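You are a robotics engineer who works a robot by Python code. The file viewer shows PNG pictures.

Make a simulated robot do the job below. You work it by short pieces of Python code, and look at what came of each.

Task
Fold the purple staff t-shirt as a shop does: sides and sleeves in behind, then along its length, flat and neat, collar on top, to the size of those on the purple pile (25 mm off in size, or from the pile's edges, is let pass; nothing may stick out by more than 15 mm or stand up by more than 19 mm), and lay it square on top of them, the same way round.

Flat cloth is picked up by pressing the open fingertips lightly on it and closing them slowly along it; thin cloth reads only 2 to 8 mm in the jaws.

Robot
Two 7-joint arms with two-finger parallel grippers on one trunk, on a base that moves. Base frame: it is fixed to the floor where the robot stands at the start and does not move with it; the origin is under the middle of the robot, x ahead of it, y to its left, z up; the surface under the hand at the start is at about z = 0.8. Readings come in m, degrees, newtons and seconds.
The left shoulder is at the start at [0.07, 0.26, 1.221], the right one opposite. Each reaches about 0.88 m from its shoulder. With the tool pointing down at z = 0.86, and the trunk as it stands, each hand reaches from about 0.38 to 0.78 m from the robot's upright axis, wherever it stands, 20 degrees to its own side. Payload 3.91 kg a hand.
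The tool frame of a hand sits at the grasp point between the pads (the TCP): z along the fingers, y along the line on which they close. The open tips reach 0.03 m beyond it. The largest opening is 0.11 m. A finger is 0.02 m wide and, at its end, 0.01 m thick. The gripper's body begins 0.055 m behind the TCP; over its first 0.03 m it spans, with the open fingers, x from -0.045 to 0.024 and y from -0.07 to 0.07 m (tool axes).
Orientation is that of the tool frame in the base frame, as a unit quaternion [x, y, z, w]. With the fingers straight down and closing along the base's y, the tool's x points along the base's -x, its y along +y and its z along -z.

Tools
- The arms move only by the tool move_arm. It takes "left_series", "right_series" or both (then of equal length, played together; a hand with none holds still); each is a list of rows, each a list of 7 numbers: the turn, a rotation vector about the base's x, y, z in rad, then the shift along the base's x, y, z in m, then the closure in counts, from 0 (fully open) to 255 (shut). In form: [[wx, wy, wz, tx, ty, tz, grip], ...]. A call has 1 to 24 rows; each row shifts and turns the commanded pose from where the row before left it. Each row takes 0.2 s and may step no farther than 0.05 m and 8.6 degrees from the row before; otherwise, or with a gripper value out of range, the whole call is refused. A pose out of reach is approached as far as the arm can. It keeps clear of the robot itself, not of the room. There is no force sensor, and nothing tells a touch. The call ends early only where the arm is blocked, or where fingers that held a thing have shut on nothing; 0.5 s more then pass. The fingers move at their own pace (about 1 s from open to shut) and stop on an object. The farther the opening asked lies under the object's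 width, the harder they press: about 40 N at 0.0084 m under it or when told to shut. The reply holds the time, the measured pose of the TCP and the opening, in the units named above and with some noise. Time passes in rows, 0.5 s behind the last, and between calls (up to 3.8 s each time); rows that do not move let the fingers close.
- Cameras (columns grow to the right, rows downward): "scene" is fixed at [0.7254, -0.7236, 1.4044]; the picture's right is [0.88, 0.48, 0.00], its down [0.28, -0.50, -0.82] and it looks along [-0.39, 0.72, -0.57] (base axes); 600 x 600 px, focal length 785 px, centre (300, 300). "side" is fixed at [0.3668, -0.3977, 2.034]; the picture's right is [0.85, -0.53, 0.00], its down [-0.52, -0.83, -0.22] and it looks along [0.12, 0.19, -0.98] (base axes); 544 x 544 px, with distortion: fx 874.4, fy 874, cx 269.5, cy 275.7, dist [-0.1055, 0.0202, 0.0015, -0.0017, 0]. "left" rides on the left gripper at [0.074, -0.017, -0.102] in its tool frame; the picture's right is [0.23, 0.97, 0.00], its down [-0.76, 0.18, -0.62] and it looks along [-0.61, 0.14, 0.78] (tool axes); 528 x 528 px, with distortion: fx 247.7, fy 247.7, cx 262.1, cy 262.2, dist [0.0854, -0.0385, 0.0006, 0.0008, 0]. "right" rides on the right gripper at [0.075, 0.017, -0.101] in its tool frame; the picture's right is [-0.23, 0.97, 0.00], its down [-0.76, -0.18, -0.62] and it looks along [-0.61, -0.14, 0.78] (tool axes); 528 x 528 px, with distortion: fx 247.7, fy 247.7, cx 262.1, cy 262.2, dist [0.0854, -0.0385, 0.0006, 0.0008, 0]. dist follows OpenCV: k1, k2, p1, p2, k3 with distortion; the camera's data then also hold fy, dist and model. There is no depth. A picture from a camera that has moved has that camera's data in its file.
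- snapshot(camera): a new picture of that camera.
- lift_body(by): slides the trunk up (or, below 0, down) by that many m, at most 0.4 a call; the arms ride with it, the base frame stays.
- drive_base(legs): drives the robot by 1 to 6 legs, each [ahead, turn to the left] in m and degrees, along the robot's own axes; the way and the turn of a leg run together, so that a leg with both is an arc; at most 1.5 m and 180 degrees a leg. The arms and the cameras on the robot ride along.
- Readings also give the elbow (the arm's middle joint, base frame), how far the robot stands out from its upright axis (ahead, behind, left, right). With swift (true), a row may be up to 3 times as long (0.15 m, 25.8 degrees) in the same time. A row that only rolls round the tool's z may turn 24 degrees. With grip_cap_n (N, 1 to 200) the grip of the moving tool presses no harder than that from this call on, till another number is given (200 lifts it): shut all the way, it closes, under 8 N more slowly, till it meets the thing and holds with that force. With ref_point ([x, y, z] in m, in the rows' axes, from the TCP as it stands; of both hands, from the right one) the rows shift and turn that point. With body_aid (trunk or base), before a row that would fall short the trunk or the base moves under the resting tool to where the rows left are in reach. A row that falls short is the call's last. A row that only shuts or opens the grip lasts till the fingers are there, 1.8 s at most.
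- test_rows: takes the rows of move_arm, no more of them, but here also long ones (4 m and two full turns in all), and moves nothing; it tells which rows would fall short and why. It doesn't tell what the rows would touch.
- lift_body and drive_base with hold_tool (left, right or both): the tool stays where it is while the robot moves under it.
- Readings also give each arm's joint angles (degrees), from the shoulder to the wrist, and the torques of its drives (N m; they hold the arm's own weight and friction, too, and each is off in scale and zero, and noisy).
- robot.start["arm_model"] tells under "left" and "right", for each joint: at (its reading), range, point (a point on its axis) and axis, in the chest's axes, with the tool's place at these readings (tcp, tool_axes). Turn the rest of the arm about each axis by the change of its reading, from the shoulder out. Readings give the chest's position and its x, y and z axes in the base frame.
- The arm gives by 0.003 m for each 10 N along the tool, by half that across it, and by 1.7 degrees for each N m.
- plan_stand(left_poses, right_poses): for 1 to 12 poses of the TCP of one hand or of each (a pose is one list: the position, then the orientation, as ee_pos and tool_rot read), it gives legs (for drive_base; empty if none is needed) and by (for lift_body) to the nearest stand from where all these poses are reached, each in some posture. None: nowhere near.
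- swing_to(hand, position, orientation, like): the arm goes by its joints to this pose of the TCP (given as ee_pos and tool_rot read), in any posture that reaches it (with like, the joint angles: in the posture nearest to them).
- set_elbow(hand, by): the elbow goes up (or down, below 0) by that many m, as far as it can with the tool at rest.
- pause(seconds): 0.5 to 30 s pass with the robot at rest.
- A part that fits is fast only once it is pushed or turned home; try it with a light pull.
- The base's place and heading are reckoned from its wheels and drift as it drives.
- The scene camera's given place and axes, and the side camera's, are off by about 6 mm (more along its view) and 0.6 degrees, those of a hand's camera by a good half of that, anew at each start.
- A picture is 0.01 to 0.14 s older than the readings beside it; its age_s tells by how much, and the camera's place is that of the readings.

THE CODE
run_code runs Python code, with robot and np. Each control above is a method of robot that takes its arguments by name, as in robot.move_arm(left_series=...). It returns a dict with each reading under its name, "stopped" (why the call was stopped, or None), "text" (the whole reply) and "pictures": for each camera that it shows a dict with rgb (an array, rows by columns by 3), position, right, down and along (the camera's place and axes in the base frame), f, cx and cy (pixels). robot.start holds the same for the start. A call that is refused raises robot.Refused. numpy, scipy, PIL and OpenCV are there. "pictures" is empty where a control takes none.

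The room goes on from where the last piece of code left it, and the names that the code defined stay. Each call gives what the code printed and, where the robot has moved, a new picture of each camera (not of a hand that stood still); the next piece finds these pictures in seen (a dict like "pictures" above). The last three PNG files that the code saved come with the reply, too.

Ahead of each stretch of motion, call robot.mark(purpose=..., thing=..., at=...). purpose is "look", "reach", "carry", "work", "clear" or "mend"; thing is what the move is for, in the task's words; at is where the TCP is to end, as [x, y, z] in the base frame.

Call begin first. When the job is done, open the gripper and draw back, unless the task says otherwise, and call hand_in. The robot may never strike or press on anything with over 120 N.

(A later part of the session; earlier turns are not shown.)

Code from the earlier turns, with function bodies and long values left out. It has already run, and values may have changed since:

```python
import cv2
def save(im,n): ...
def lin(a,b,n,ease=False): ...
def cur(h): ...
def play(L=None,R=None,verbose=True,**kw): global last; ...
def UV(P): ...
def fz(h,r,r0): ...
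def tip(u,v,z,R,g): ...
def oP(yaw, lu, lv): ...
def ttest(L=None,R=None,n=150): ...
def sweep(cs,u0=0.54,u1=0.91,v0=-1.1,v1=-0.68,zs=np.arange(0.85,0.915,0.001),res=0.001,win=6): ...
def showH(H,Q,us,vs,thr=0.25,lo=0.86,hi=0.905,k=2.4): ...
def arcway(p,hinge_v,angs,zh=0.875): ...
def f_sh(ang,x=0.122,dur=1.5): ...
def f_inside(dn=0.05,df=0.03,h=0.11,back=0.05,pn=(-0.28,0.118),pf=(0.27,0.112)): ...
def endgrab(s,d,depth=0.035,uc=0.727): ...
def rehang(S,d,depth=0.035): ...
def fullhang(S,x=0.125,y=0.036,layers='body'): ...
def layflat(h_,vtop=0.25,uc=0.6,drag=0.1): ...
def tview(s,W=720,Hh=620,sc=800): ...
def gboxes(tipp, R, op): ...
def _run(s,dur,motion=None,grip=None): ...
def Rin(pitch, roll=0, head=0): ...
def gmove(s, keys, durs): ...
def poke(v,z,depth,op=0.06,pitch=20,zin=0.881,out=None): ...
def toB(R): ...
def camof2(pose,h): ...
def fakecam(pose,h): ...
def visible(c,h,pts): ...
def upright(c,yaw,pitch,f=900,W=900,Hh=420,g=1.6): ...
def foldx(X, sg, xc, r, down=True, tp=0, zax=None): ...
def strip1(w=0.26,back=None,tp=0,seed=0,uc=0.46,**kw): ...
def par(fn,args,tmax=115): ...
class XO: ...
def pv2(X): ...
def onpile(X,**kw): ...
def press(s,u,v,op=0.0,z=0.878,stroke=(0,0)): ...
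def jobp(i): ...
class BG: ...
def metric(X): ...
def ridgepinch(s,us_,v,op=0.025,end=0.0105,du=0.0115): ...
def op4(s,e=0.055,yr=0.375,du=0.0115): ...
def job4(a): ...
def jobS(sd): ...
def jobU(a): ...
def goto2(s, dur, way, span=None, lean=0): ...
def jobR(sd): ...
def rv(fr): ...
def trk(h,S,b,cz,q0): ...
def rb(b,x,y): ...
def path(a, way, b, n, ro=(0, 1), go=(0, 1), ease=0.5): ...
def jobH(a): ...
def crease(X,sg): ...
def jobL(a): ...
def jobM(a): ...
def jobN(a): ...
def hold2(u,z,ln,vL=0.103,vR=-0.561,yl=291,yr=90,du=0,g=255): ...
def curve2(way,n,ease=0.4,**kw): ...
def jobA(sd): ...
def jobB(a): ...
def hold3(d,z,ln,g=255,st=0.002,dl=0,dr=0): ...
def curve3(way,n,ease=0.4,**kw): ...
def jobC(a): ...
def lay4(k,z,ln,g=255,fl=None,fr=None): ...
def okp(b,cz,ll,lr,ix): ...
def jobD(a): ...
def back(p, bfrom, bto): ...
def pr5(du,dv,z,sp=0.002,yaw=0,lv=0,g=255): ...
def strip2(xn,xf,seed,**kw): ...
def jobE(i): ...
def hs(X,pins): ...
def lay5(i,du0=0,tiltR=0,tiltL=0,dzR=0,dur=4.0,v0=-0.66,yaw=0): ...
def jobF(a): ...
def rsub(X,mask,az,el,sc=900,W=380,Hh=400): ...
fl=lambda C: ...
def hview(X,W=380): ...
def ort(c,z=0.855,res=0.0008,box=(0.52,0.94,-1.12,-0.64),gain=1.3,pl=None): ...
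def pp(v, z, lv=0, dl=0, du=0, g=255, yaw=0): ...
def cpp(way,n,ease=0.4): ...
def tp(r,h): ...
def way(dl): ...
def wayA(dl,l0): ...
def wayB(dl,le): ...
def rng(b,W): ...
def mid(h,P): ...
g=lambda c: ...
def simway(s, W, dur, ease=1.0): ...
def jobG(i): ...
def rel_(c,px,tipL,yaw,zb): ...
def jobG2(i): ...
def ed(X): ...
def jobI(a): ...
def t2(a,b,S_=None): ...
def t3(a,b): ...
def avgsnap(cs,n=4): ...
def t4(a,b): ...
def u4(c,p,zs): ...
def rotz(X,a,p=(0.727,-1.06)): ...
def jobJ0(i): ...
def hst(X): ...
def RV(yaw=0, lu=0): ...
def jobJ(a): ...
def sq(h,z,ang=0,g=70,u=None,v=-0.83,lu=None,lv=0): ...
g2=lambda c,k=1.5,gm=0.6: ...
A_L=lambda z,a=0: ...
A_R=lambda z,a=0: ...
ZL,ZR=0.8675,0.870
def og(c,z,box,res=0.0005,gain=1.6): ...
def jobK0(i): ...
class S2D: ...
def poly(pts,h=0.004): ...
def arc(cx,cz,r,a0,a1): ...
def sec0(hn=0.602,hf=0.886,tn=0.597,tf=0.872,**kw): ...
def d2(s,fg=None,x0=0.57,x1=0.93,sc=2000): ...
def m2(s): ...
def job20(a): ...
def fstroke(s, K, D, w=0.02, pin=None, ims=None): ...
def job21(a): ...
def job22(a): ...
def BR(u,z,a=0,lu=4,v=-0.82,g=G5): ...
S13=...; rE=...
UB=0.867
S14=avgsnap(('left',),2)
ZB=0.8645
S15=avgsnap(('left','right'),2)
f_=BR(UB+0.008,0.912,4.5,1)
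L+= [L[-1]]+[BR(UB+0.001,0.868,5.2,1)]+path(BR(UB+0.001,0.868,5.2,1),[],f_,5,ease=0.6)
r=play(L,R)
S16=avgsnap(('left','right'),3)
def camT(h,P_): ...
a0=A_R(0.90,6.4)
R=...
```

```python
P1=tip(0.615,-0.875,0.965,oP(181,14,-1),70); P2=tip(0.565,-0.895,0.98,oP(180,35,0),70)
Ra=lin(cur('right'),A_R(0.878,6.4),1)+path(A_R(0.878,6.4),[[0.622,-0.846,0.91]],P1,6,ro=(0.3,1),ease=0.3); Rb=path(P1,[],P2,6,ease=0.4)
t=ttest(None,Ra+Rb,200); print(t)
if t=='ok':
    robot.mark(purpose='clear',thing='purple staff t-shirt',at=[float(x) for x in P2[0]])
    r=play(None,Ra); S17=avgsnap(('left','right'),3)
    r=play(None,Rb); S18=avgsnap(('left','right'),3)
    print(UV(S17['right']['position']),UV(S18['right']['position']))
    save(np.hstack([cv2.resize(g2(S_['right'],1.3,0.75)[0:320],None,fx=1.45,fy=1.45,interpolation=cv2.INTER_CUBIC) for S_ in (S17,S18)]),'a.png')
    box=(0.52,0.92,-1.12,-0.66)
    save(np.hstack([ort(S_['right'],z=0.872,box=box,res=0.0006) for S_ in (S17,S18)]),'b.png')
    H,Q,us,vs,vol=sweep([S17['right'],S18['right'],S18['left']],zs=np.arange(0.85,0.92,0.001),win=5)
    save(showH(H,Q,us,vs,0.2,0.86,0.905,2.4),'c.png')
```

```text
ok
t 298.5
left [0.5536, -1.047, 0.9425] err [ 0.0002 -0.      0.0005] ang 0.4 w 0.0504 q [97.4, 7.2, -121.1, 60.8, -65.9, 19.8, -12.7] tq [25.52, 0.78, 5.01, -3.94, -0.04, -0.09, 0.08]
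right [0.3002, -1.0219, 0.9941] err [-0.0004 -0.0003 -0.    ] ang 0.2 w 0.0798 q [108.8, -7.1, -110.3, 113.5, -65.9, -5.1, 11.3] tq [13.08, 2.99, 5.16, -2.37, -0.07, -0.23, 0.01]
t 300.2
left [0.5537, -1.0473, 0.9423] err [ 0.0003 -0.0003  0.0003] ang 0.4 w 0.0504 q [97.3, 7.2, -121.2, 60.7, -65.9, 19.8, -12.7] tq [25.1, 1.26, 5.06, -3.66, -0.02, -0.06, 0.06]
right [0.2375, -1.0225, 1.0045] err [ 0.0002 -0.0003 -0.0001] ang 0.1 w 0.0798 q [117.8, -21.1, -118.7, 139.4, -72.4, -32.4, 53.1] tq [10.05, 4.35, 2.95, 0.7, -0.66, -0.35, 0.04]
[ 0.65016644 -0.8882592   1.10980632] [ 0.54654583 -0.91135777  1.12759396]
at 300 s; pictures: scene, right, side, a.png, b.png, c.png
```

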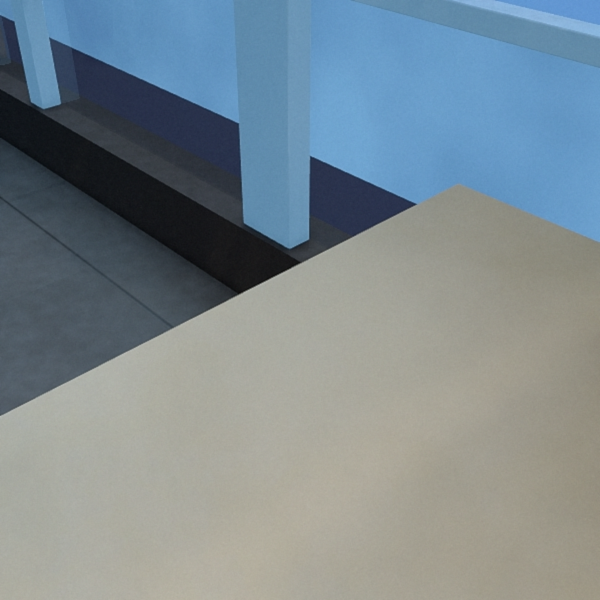

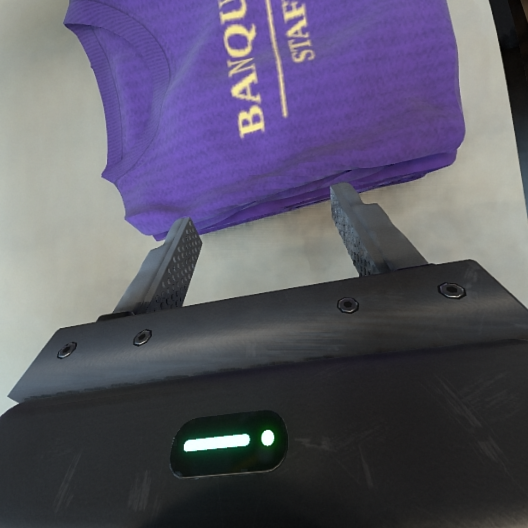

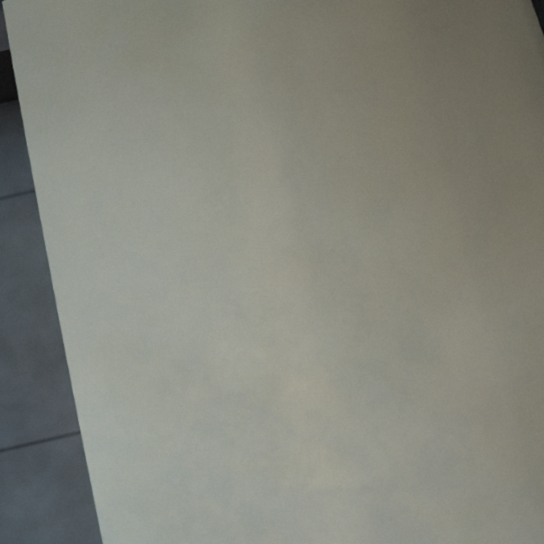

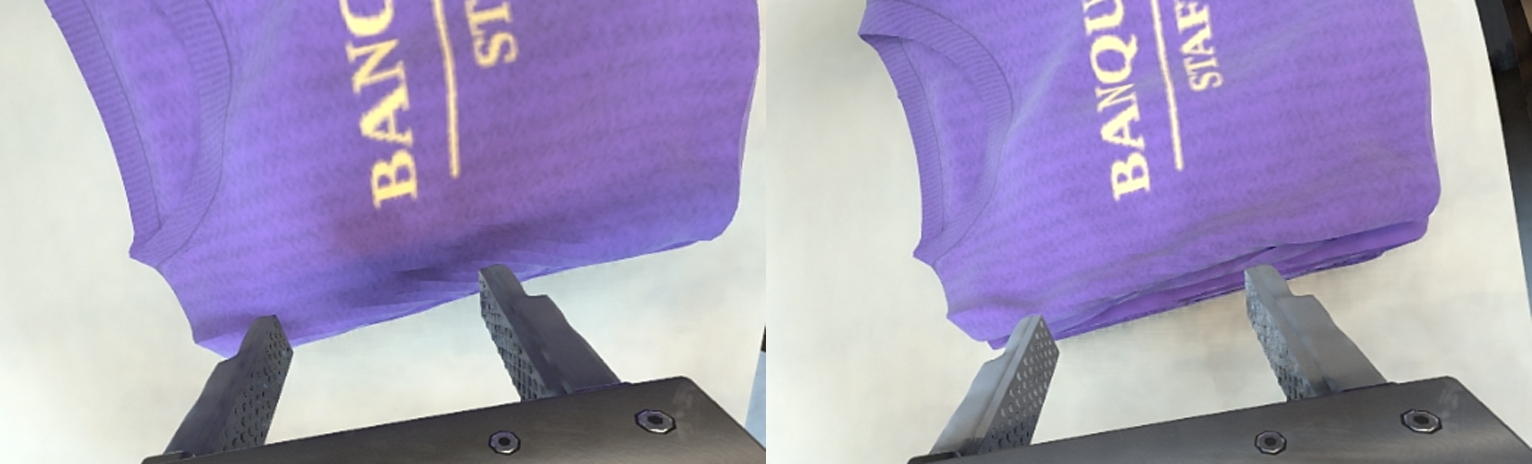

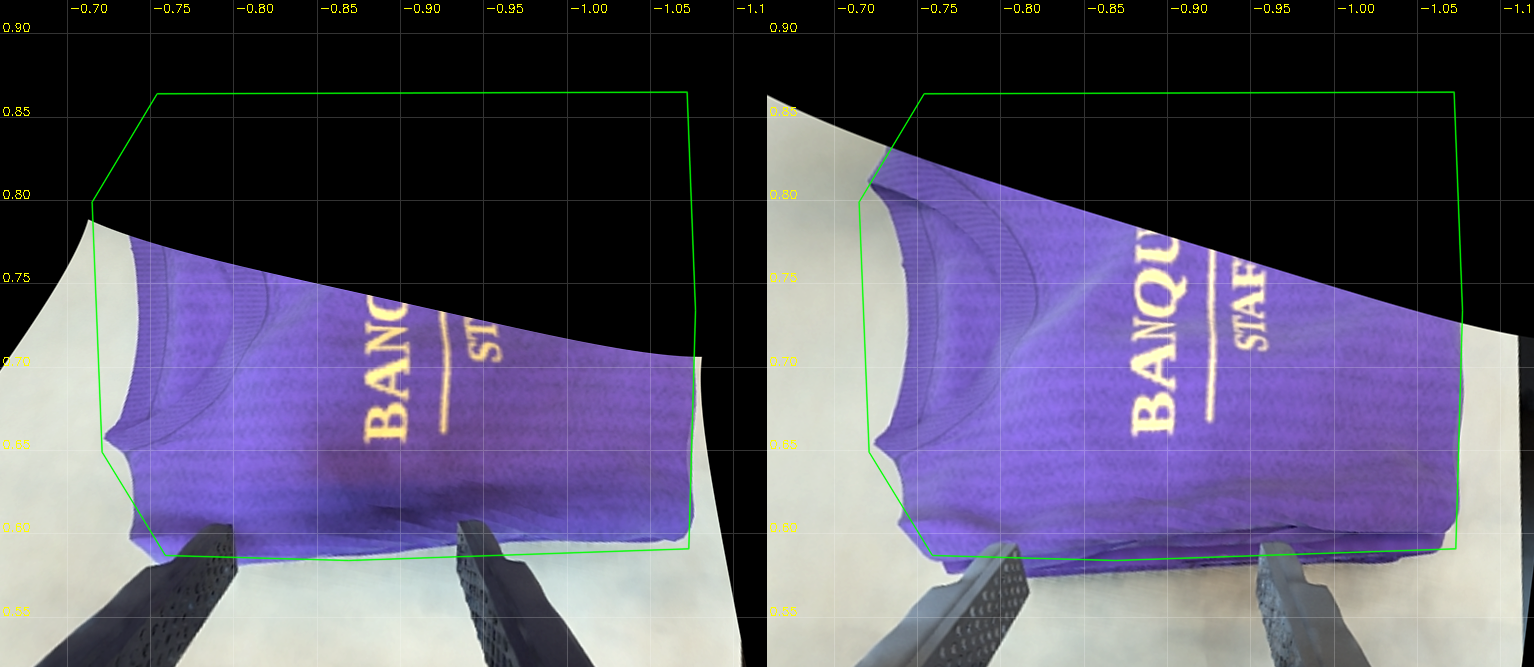

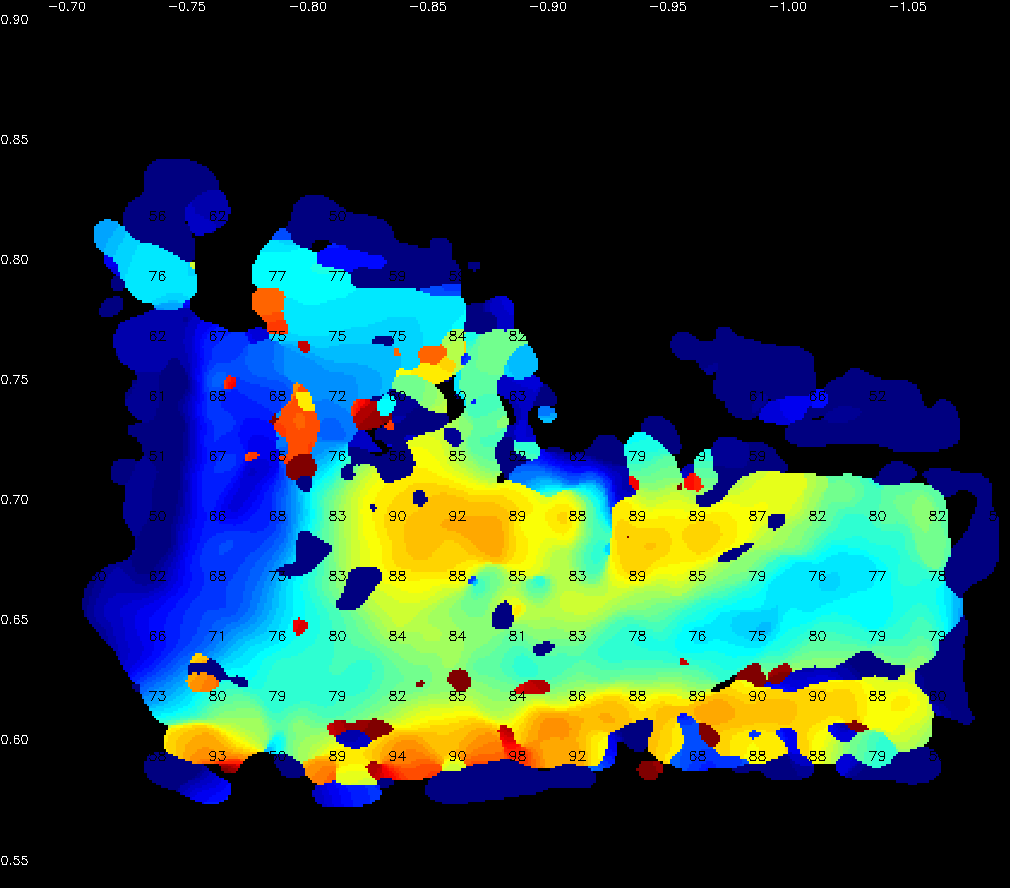

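```python
P1=tip(0.797,-0.822,0.922,oP(183,1,0),110)
L=path(cur('left'),[[0.826,-0.82,0.925]],P1,6,ease=0.6)
robot.mark(purpose='reach',thing='purple staff t-shirt',at=[float(x) for x in P1[0]])
r=play(L); rI=r; S19=avgsnap(('left','right'),4); print(UV(S19['left']['position']))
save(cv2.resize(g2(S19['left'],1.4)[0:330,0:528],None,fx=2.8,fy=2.8,interpolation=cv2.INTER_CUBIC),'a.png')
save(np.vstack([og(S_['left'],0.875,(0.74,0.90,-1.10,-0.68),res=0.0004) for S_ in (S18,S19)]),'b.png')
H,Q,us,vs,vol=sweep([S18['left'],S19['left'],S18['right'],S17['right']],zs=np.arange(0.85,0.92,0.001),win=4)
save(showH(H,Q,us,vs,0.2,0.86,0.905,2.4),'c.png')
```

```text
t 301.9
left [0.4968, -1.0315, 0.952] err [ 0.0005 -0.0001  0.    ] ang 0.4 w 0.0624 q [99.7, 11.6, -116.9, 80.0, -66.6, 12.3, -0.9] tq [23.33, 0.66, 6.33, -3.05, -0.01, 0.08, 0.03]
right [0.2372, -1.0226, 1.0042] err [-0.0001 -0.0004 -0.0004] ang 0.2 w 0.0798 q [117.7, -21.1, -118.8, 139.5, -72.5, -32.6, 53.1] tq [10.36, 4.93, 3.18, 0.11, -0.7, -0.36, -0.02]
[ 0.86345948 -0.80295897  1.05221855]
at 302 s; pictures: scene, left, side, a.png, b.png, c.png
```

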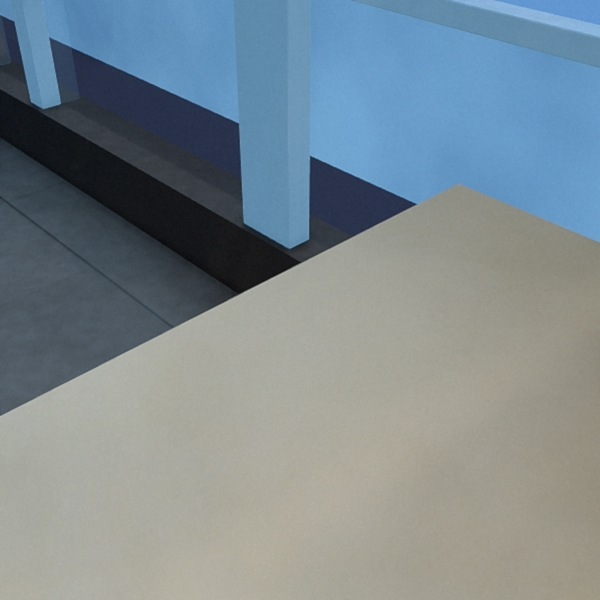

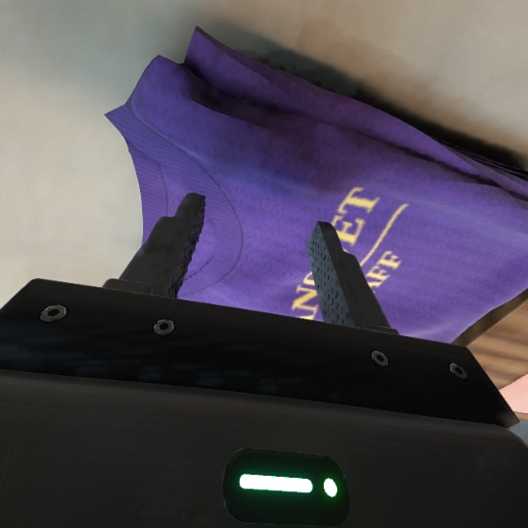

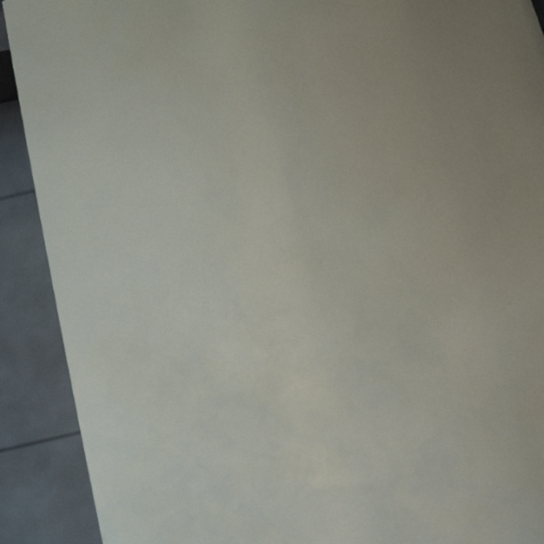

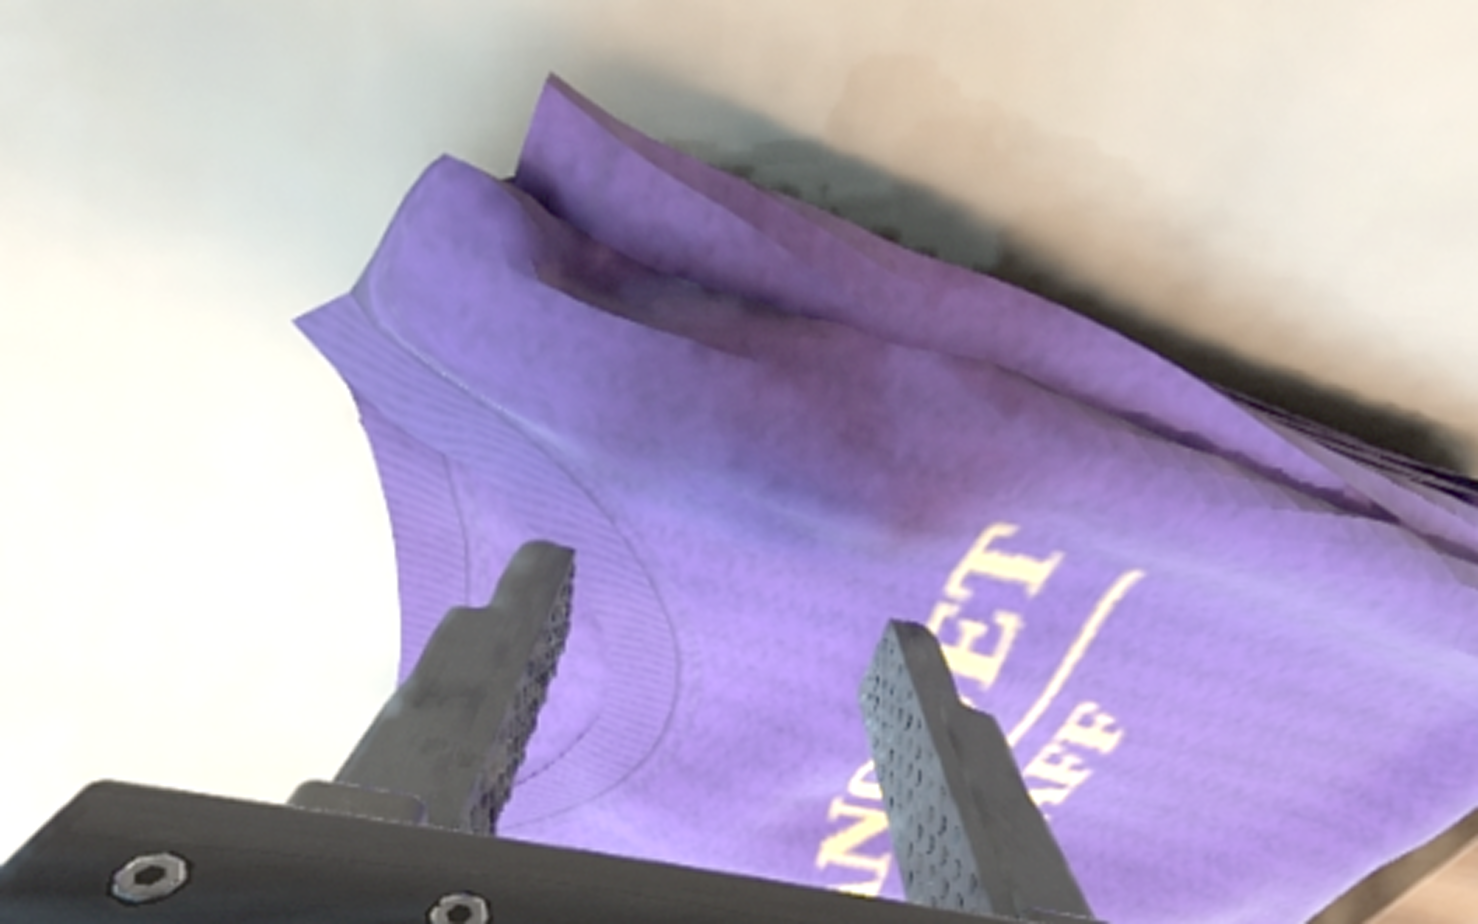

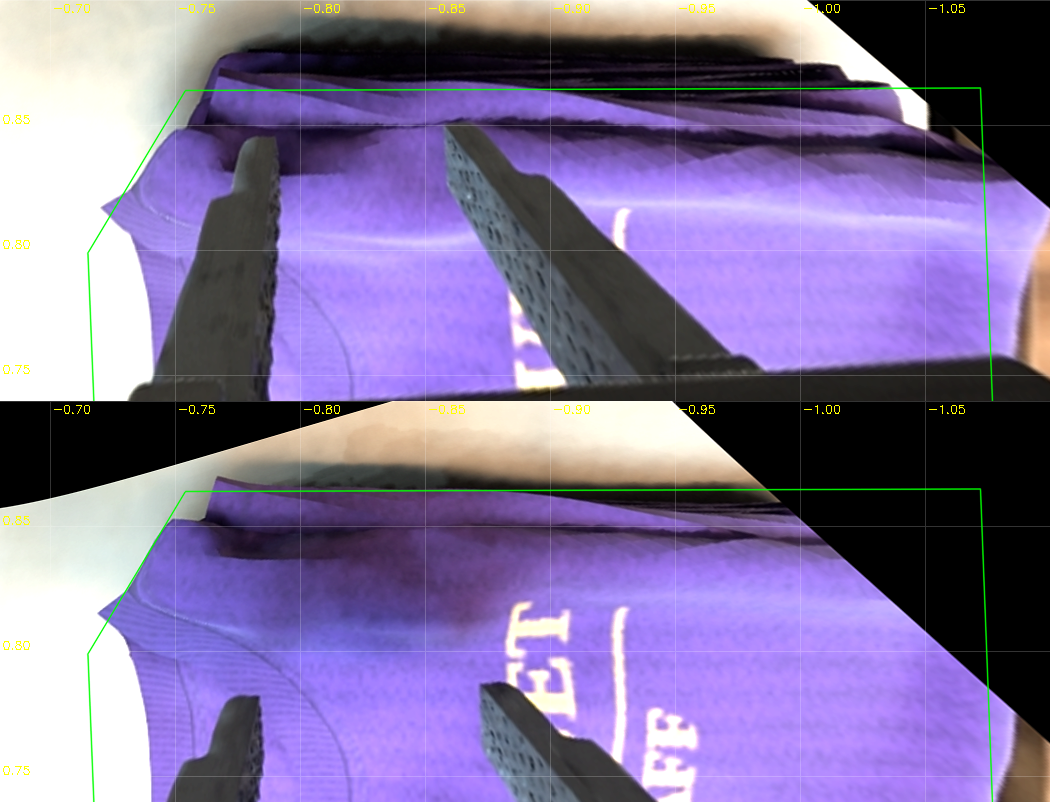

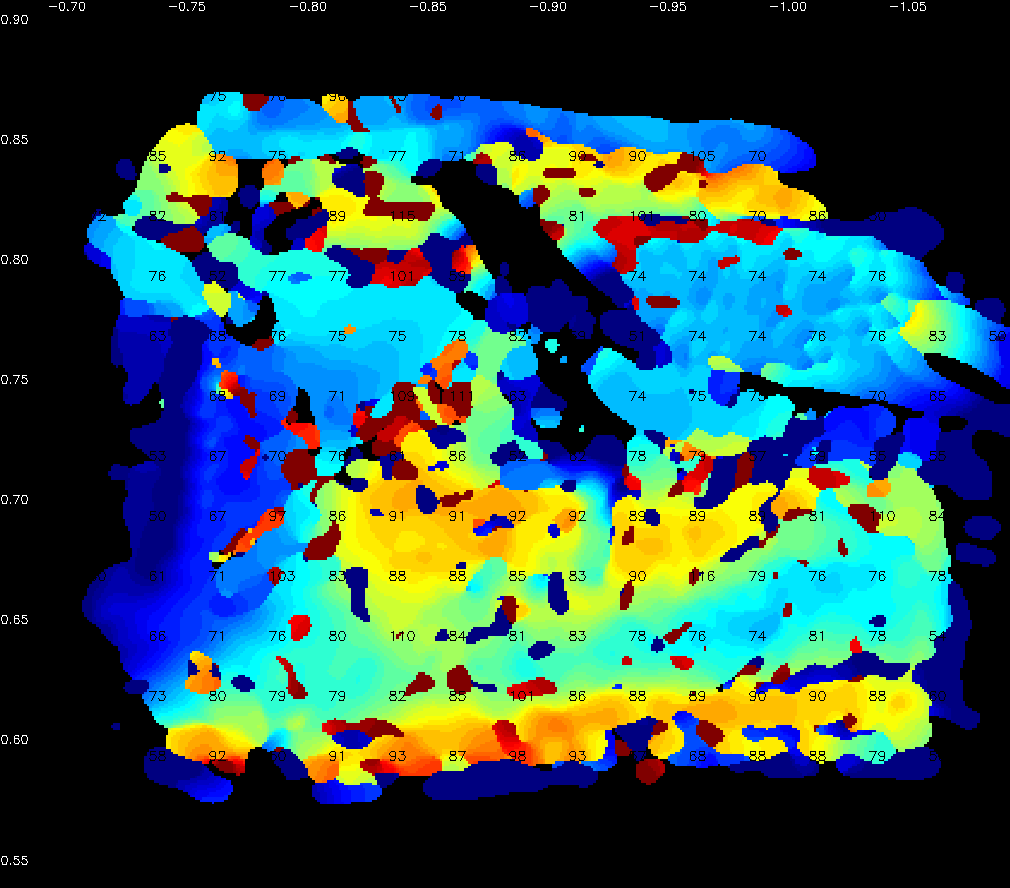

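```python
def sgm(vol,p1=0.012,p2=1.2):
    C=(-vol).astype(np.float32); nz=C.shape[0]; out=np.zeros_like(C)
    for ax in (1,2):
        Cc=np.moveaxis(C,ax,0); O=np.moveaxis(out,ax,0)
        for d in (1,-1):
            Lr=None
            for i in range(Cc.shape[0])[::d]:
                if Lr is None: Lr=Cc[i].copy()
                else:
                    m=Lr.min(0); b=np.minimum(Lr,m+p2)
                    for k,pp_ in ((1,p1),(2,3.5*p1),(3,8*p1)):
                        b[k:]=np.minimum(b[k:],Lr[:-k]+pp_); b[:-k]=np.minimum(b[:-k],Lr[k:]+pp_)
                    Lr=Cc[i]+b-m
                O[i]+=Lr
    k=out.argmin(0); return k,np.take_along_axis(vol,k[None],0)[0]
def hm2(cs,zs=np.arange(0.855,0.912,0.001),win=2.5,p1=0.12,p2=6,**kw):
    H,Q,us,vs,vol=sweep(cs,zs=zs,win=win,**kw); k,q=sgm(vol,p1,p2); return zs[k],cv2.GaussianBlur(q,(0,0),4),us,vs
HL=hm2([S18['left'],S19['left']]); HR=hm2([S17['right'],S18['right']])
save(showH(*HL,0.2,0.86,0.905,2.6)[:560],'a.png'); save(showH(*HR,0.2,0.86,0.905,2.6)[300:],'b.png')
save(cv2.resize(g2(S18['right'],1.5,0.7)[110:270,100:480],None,fx=4,fy=4,interpolation=cv2.INTER_CUBIC),'c.png')
```

```text
at 302 s; pictures: a.png, b.png, c.png
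```

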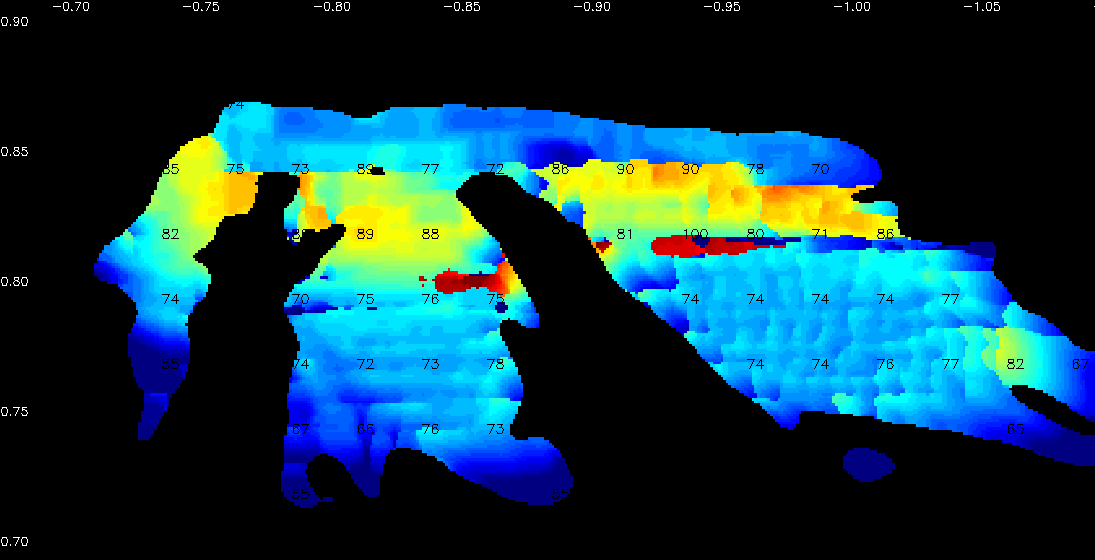

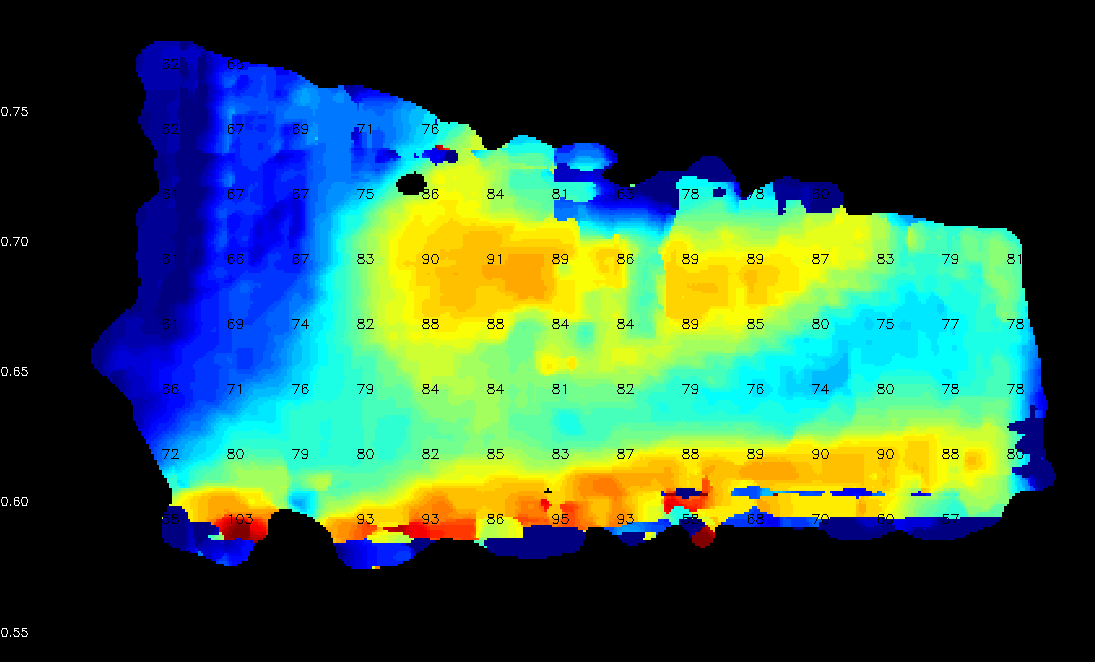

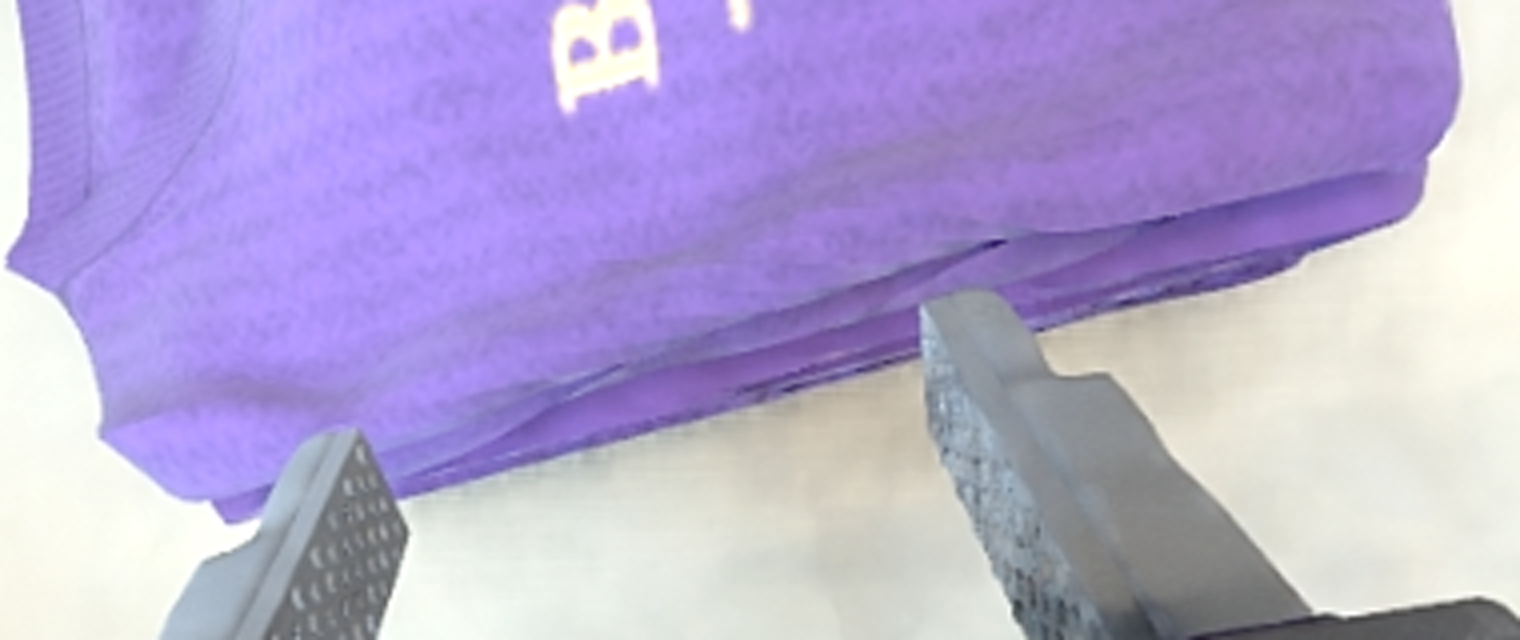

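```python
def PT(u,v,z,g,yaw=0,lu=1,lv=0): return tip(u,v,z,oP(180+yaw,lu,lv),g)
gP=92 # about 0.07 m
L=path(cur('left'),[[0.828,-0.82,0.908],[0.836,-0.82,0.888]],PT(0.838,-0.82,0.868,gP),9,ro=(0,0.5),go=(0,0.4),ease=0.7)
t=ttest(L,None,200); print(t)
if t=='ok':
    robot.mark(purpose='work',thing='purple staff t-shirt',at=[float(x) for x in L[-1][0]])
    r=play(L); print(fz('left',r,rI),tp(r,'left')); S20=avgsnap(('left',),2)
    save(cv2.resize(g2(S20['left'],1.4)[0:330,0:528],None,fx=2.8,fy=2.8,interpolation=cv2.INTER_CUBIC),'a.png')
    save(np.vstack([og(S_['left'],0.872,(0.74,0.90,-1.10,-0.68),res=0.0004) for S_ in (S19,S20)]),'b.png')
```

```text
ok
t 304.0
left [0.5356, -1.0418, 0.8991] err [-0.0002  0.0006  0.0011] ang 0.2 w 0.0705 q [93.7, 7.8, -121.9, 64.3, -62.2, 15.5, -13.4] tq [23.63, 0.17, 5.13, -2.64, 0.28, -0.23, 0.04]
right [0.2367, -1.0224, 1.0044] err [-0.0006 -0.0002 -0.0002] ang 0.2 w 0.0798 q [117.7, -21.1, -118.8, 139.5, -72.5, -32.6, 53.1] tq [10.16, 5.32, 3.43, -0.24, -0.73, -0.35, 0.03]
(array([-1.3, -0.1,  1.9]), 1.0) [ 0.838 -0.82   0.869]
at 304 s; pictures: scene, left, side, a.png, b.png
```

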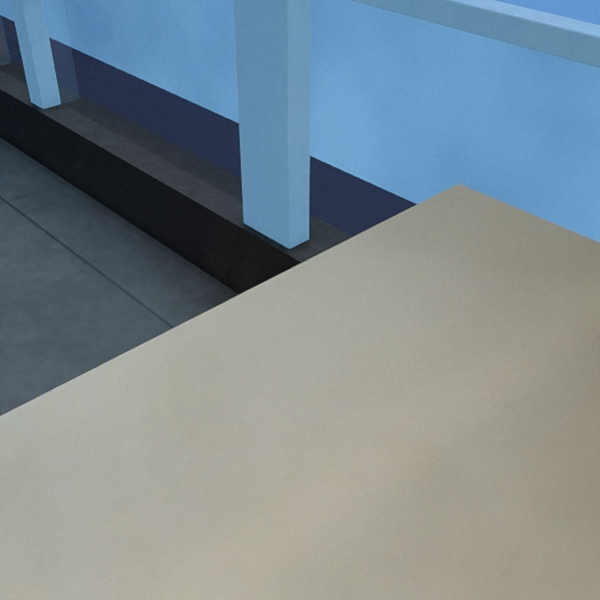

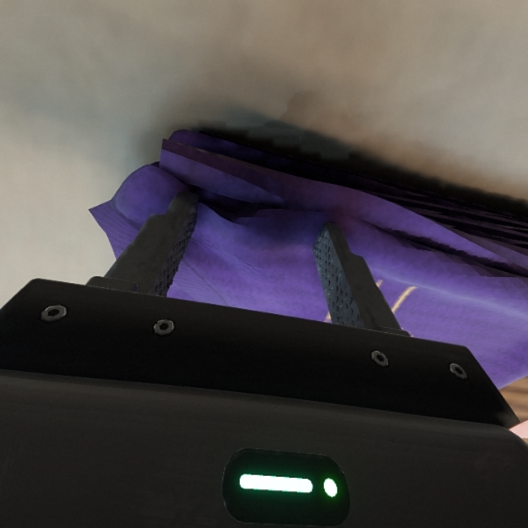

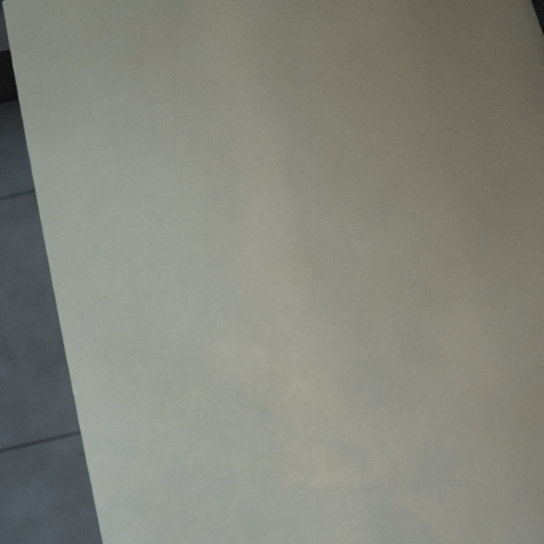

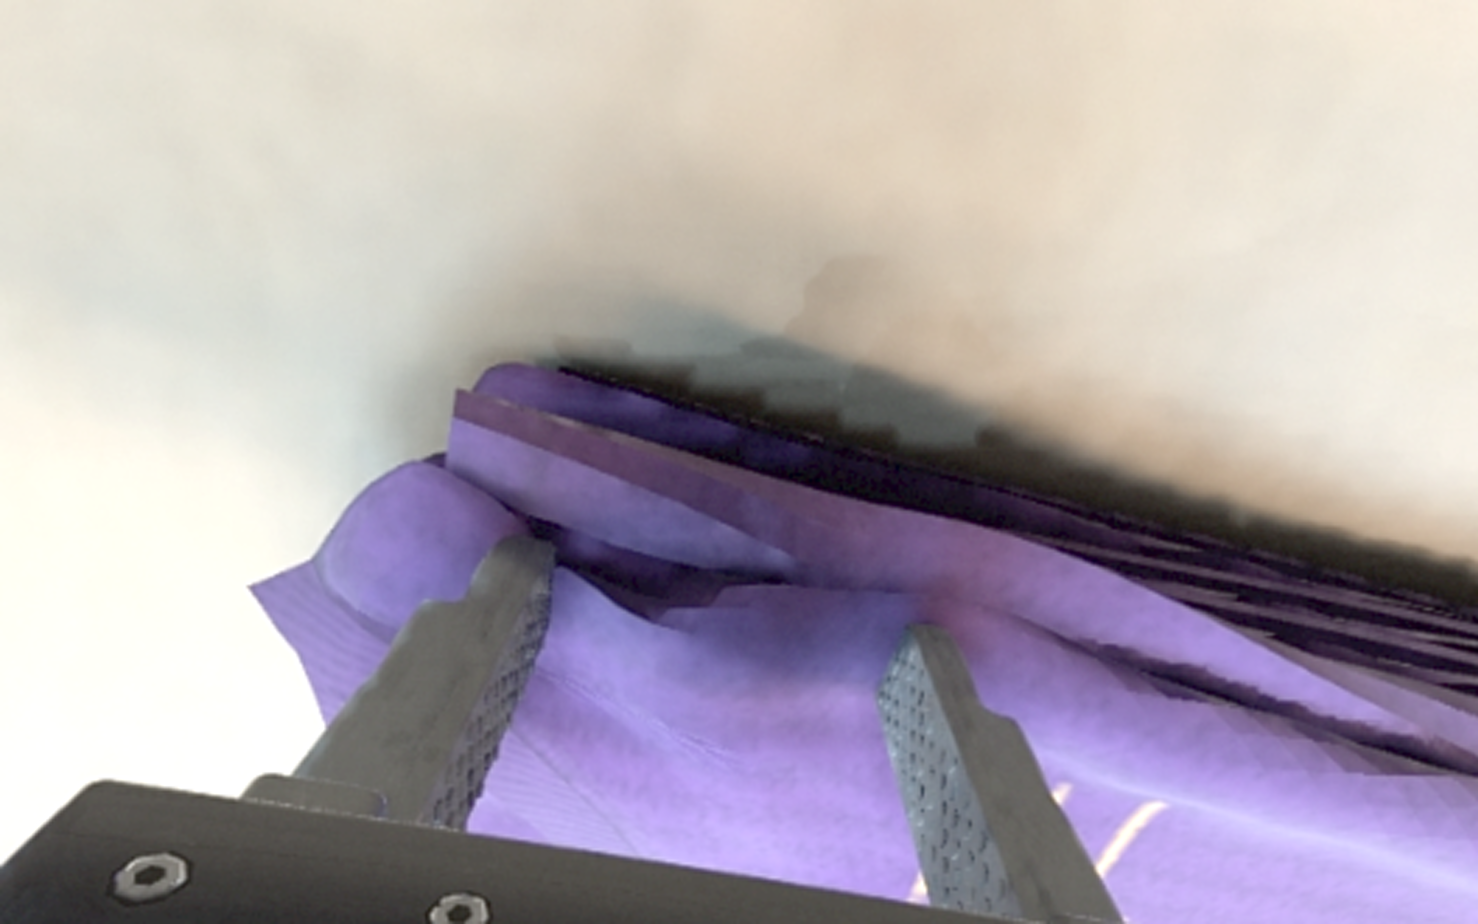

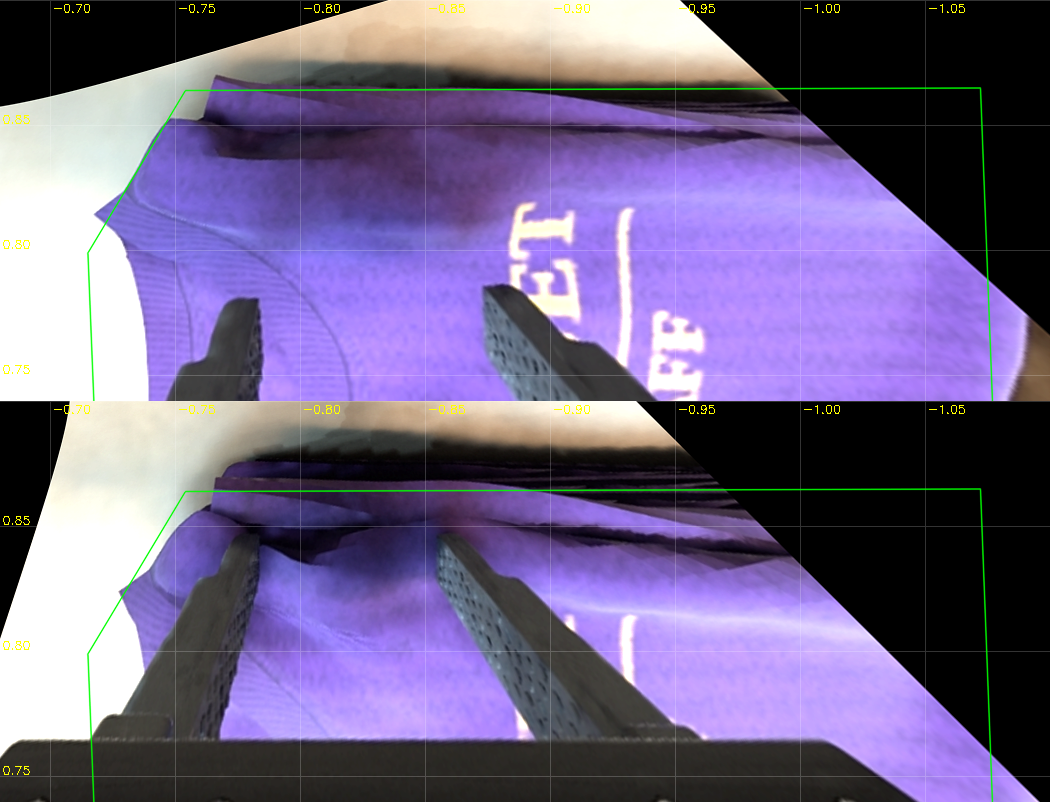

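```python
L=[PT(0.838+d,-0.82-0.1*d,0.8678,gP,yaw=-d*180) for d in (0.001,0.003,0.0055,0.007,0.007)]
P1=PT(0.845,-0.835,0.935,gP,yaw=0)
L+=[PT(0.845,-0.8207,0.872,gP,yaw=-1.26)]+path(PT(0.845,-0.8207,0.872,gP,yaw=-1.26),[[0.845,-0.822,0.90]],P1,6,ease=0.6)
robot.mark(purpose='work',thing='purple staff t-shirt',at=[float(x) for x in L[4][0]])
r=play(L); rJ=r; S21=avgsnap(('left','right'),4); print(UV(S21['left']['position']))
save(cv2.resize(g2(S21['left'],1.4)[0:330,0:528],None,fx=2.8,fy=2.8,interpolation=cv2.INTER_CUBIC),'a.png')
save(np.vstack([og(S_['left'],0.878,(0.76,0.90,-1.10,-0.68),res=0.0004) for S_ in (S18,S19,S21)]),'b.png')
save(np.hstack([ort(S_['right'],z=0.88,box=(0.54,0.84,-1.12,-0.68),res=0.0006) for S_ in (S19,S21)]),'c.png')
```

```text
t 307.0
left [0.5374, -1.0586, 0.965] err [-0.0003  0.0003  0.    ] ang 0.3 w 0.0704 q [99.7, 6.1, -120.1, 63.1, -67.2, 20.6, -14.4] tq [25.16, 0.73, 5.01, -4.12, -0.04, -0.09, 0.02]
right [0.237, -1.0226, 1.0043] err [-0.0003 -0.0004 -0.0003] ang 0.2 w 0.0798 q [117.8, -21.1, -118.8, 139.5, -72.5, -32.6, 53.1] tq [10.35, 5.07, 3.34, 0.32, -0.68, -0.35, 0.03]
[ 0.91212297 -0.81981311  1.06483469]
at 307 s; pictures: scene, left, side, a.png, b.png, c.png
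```

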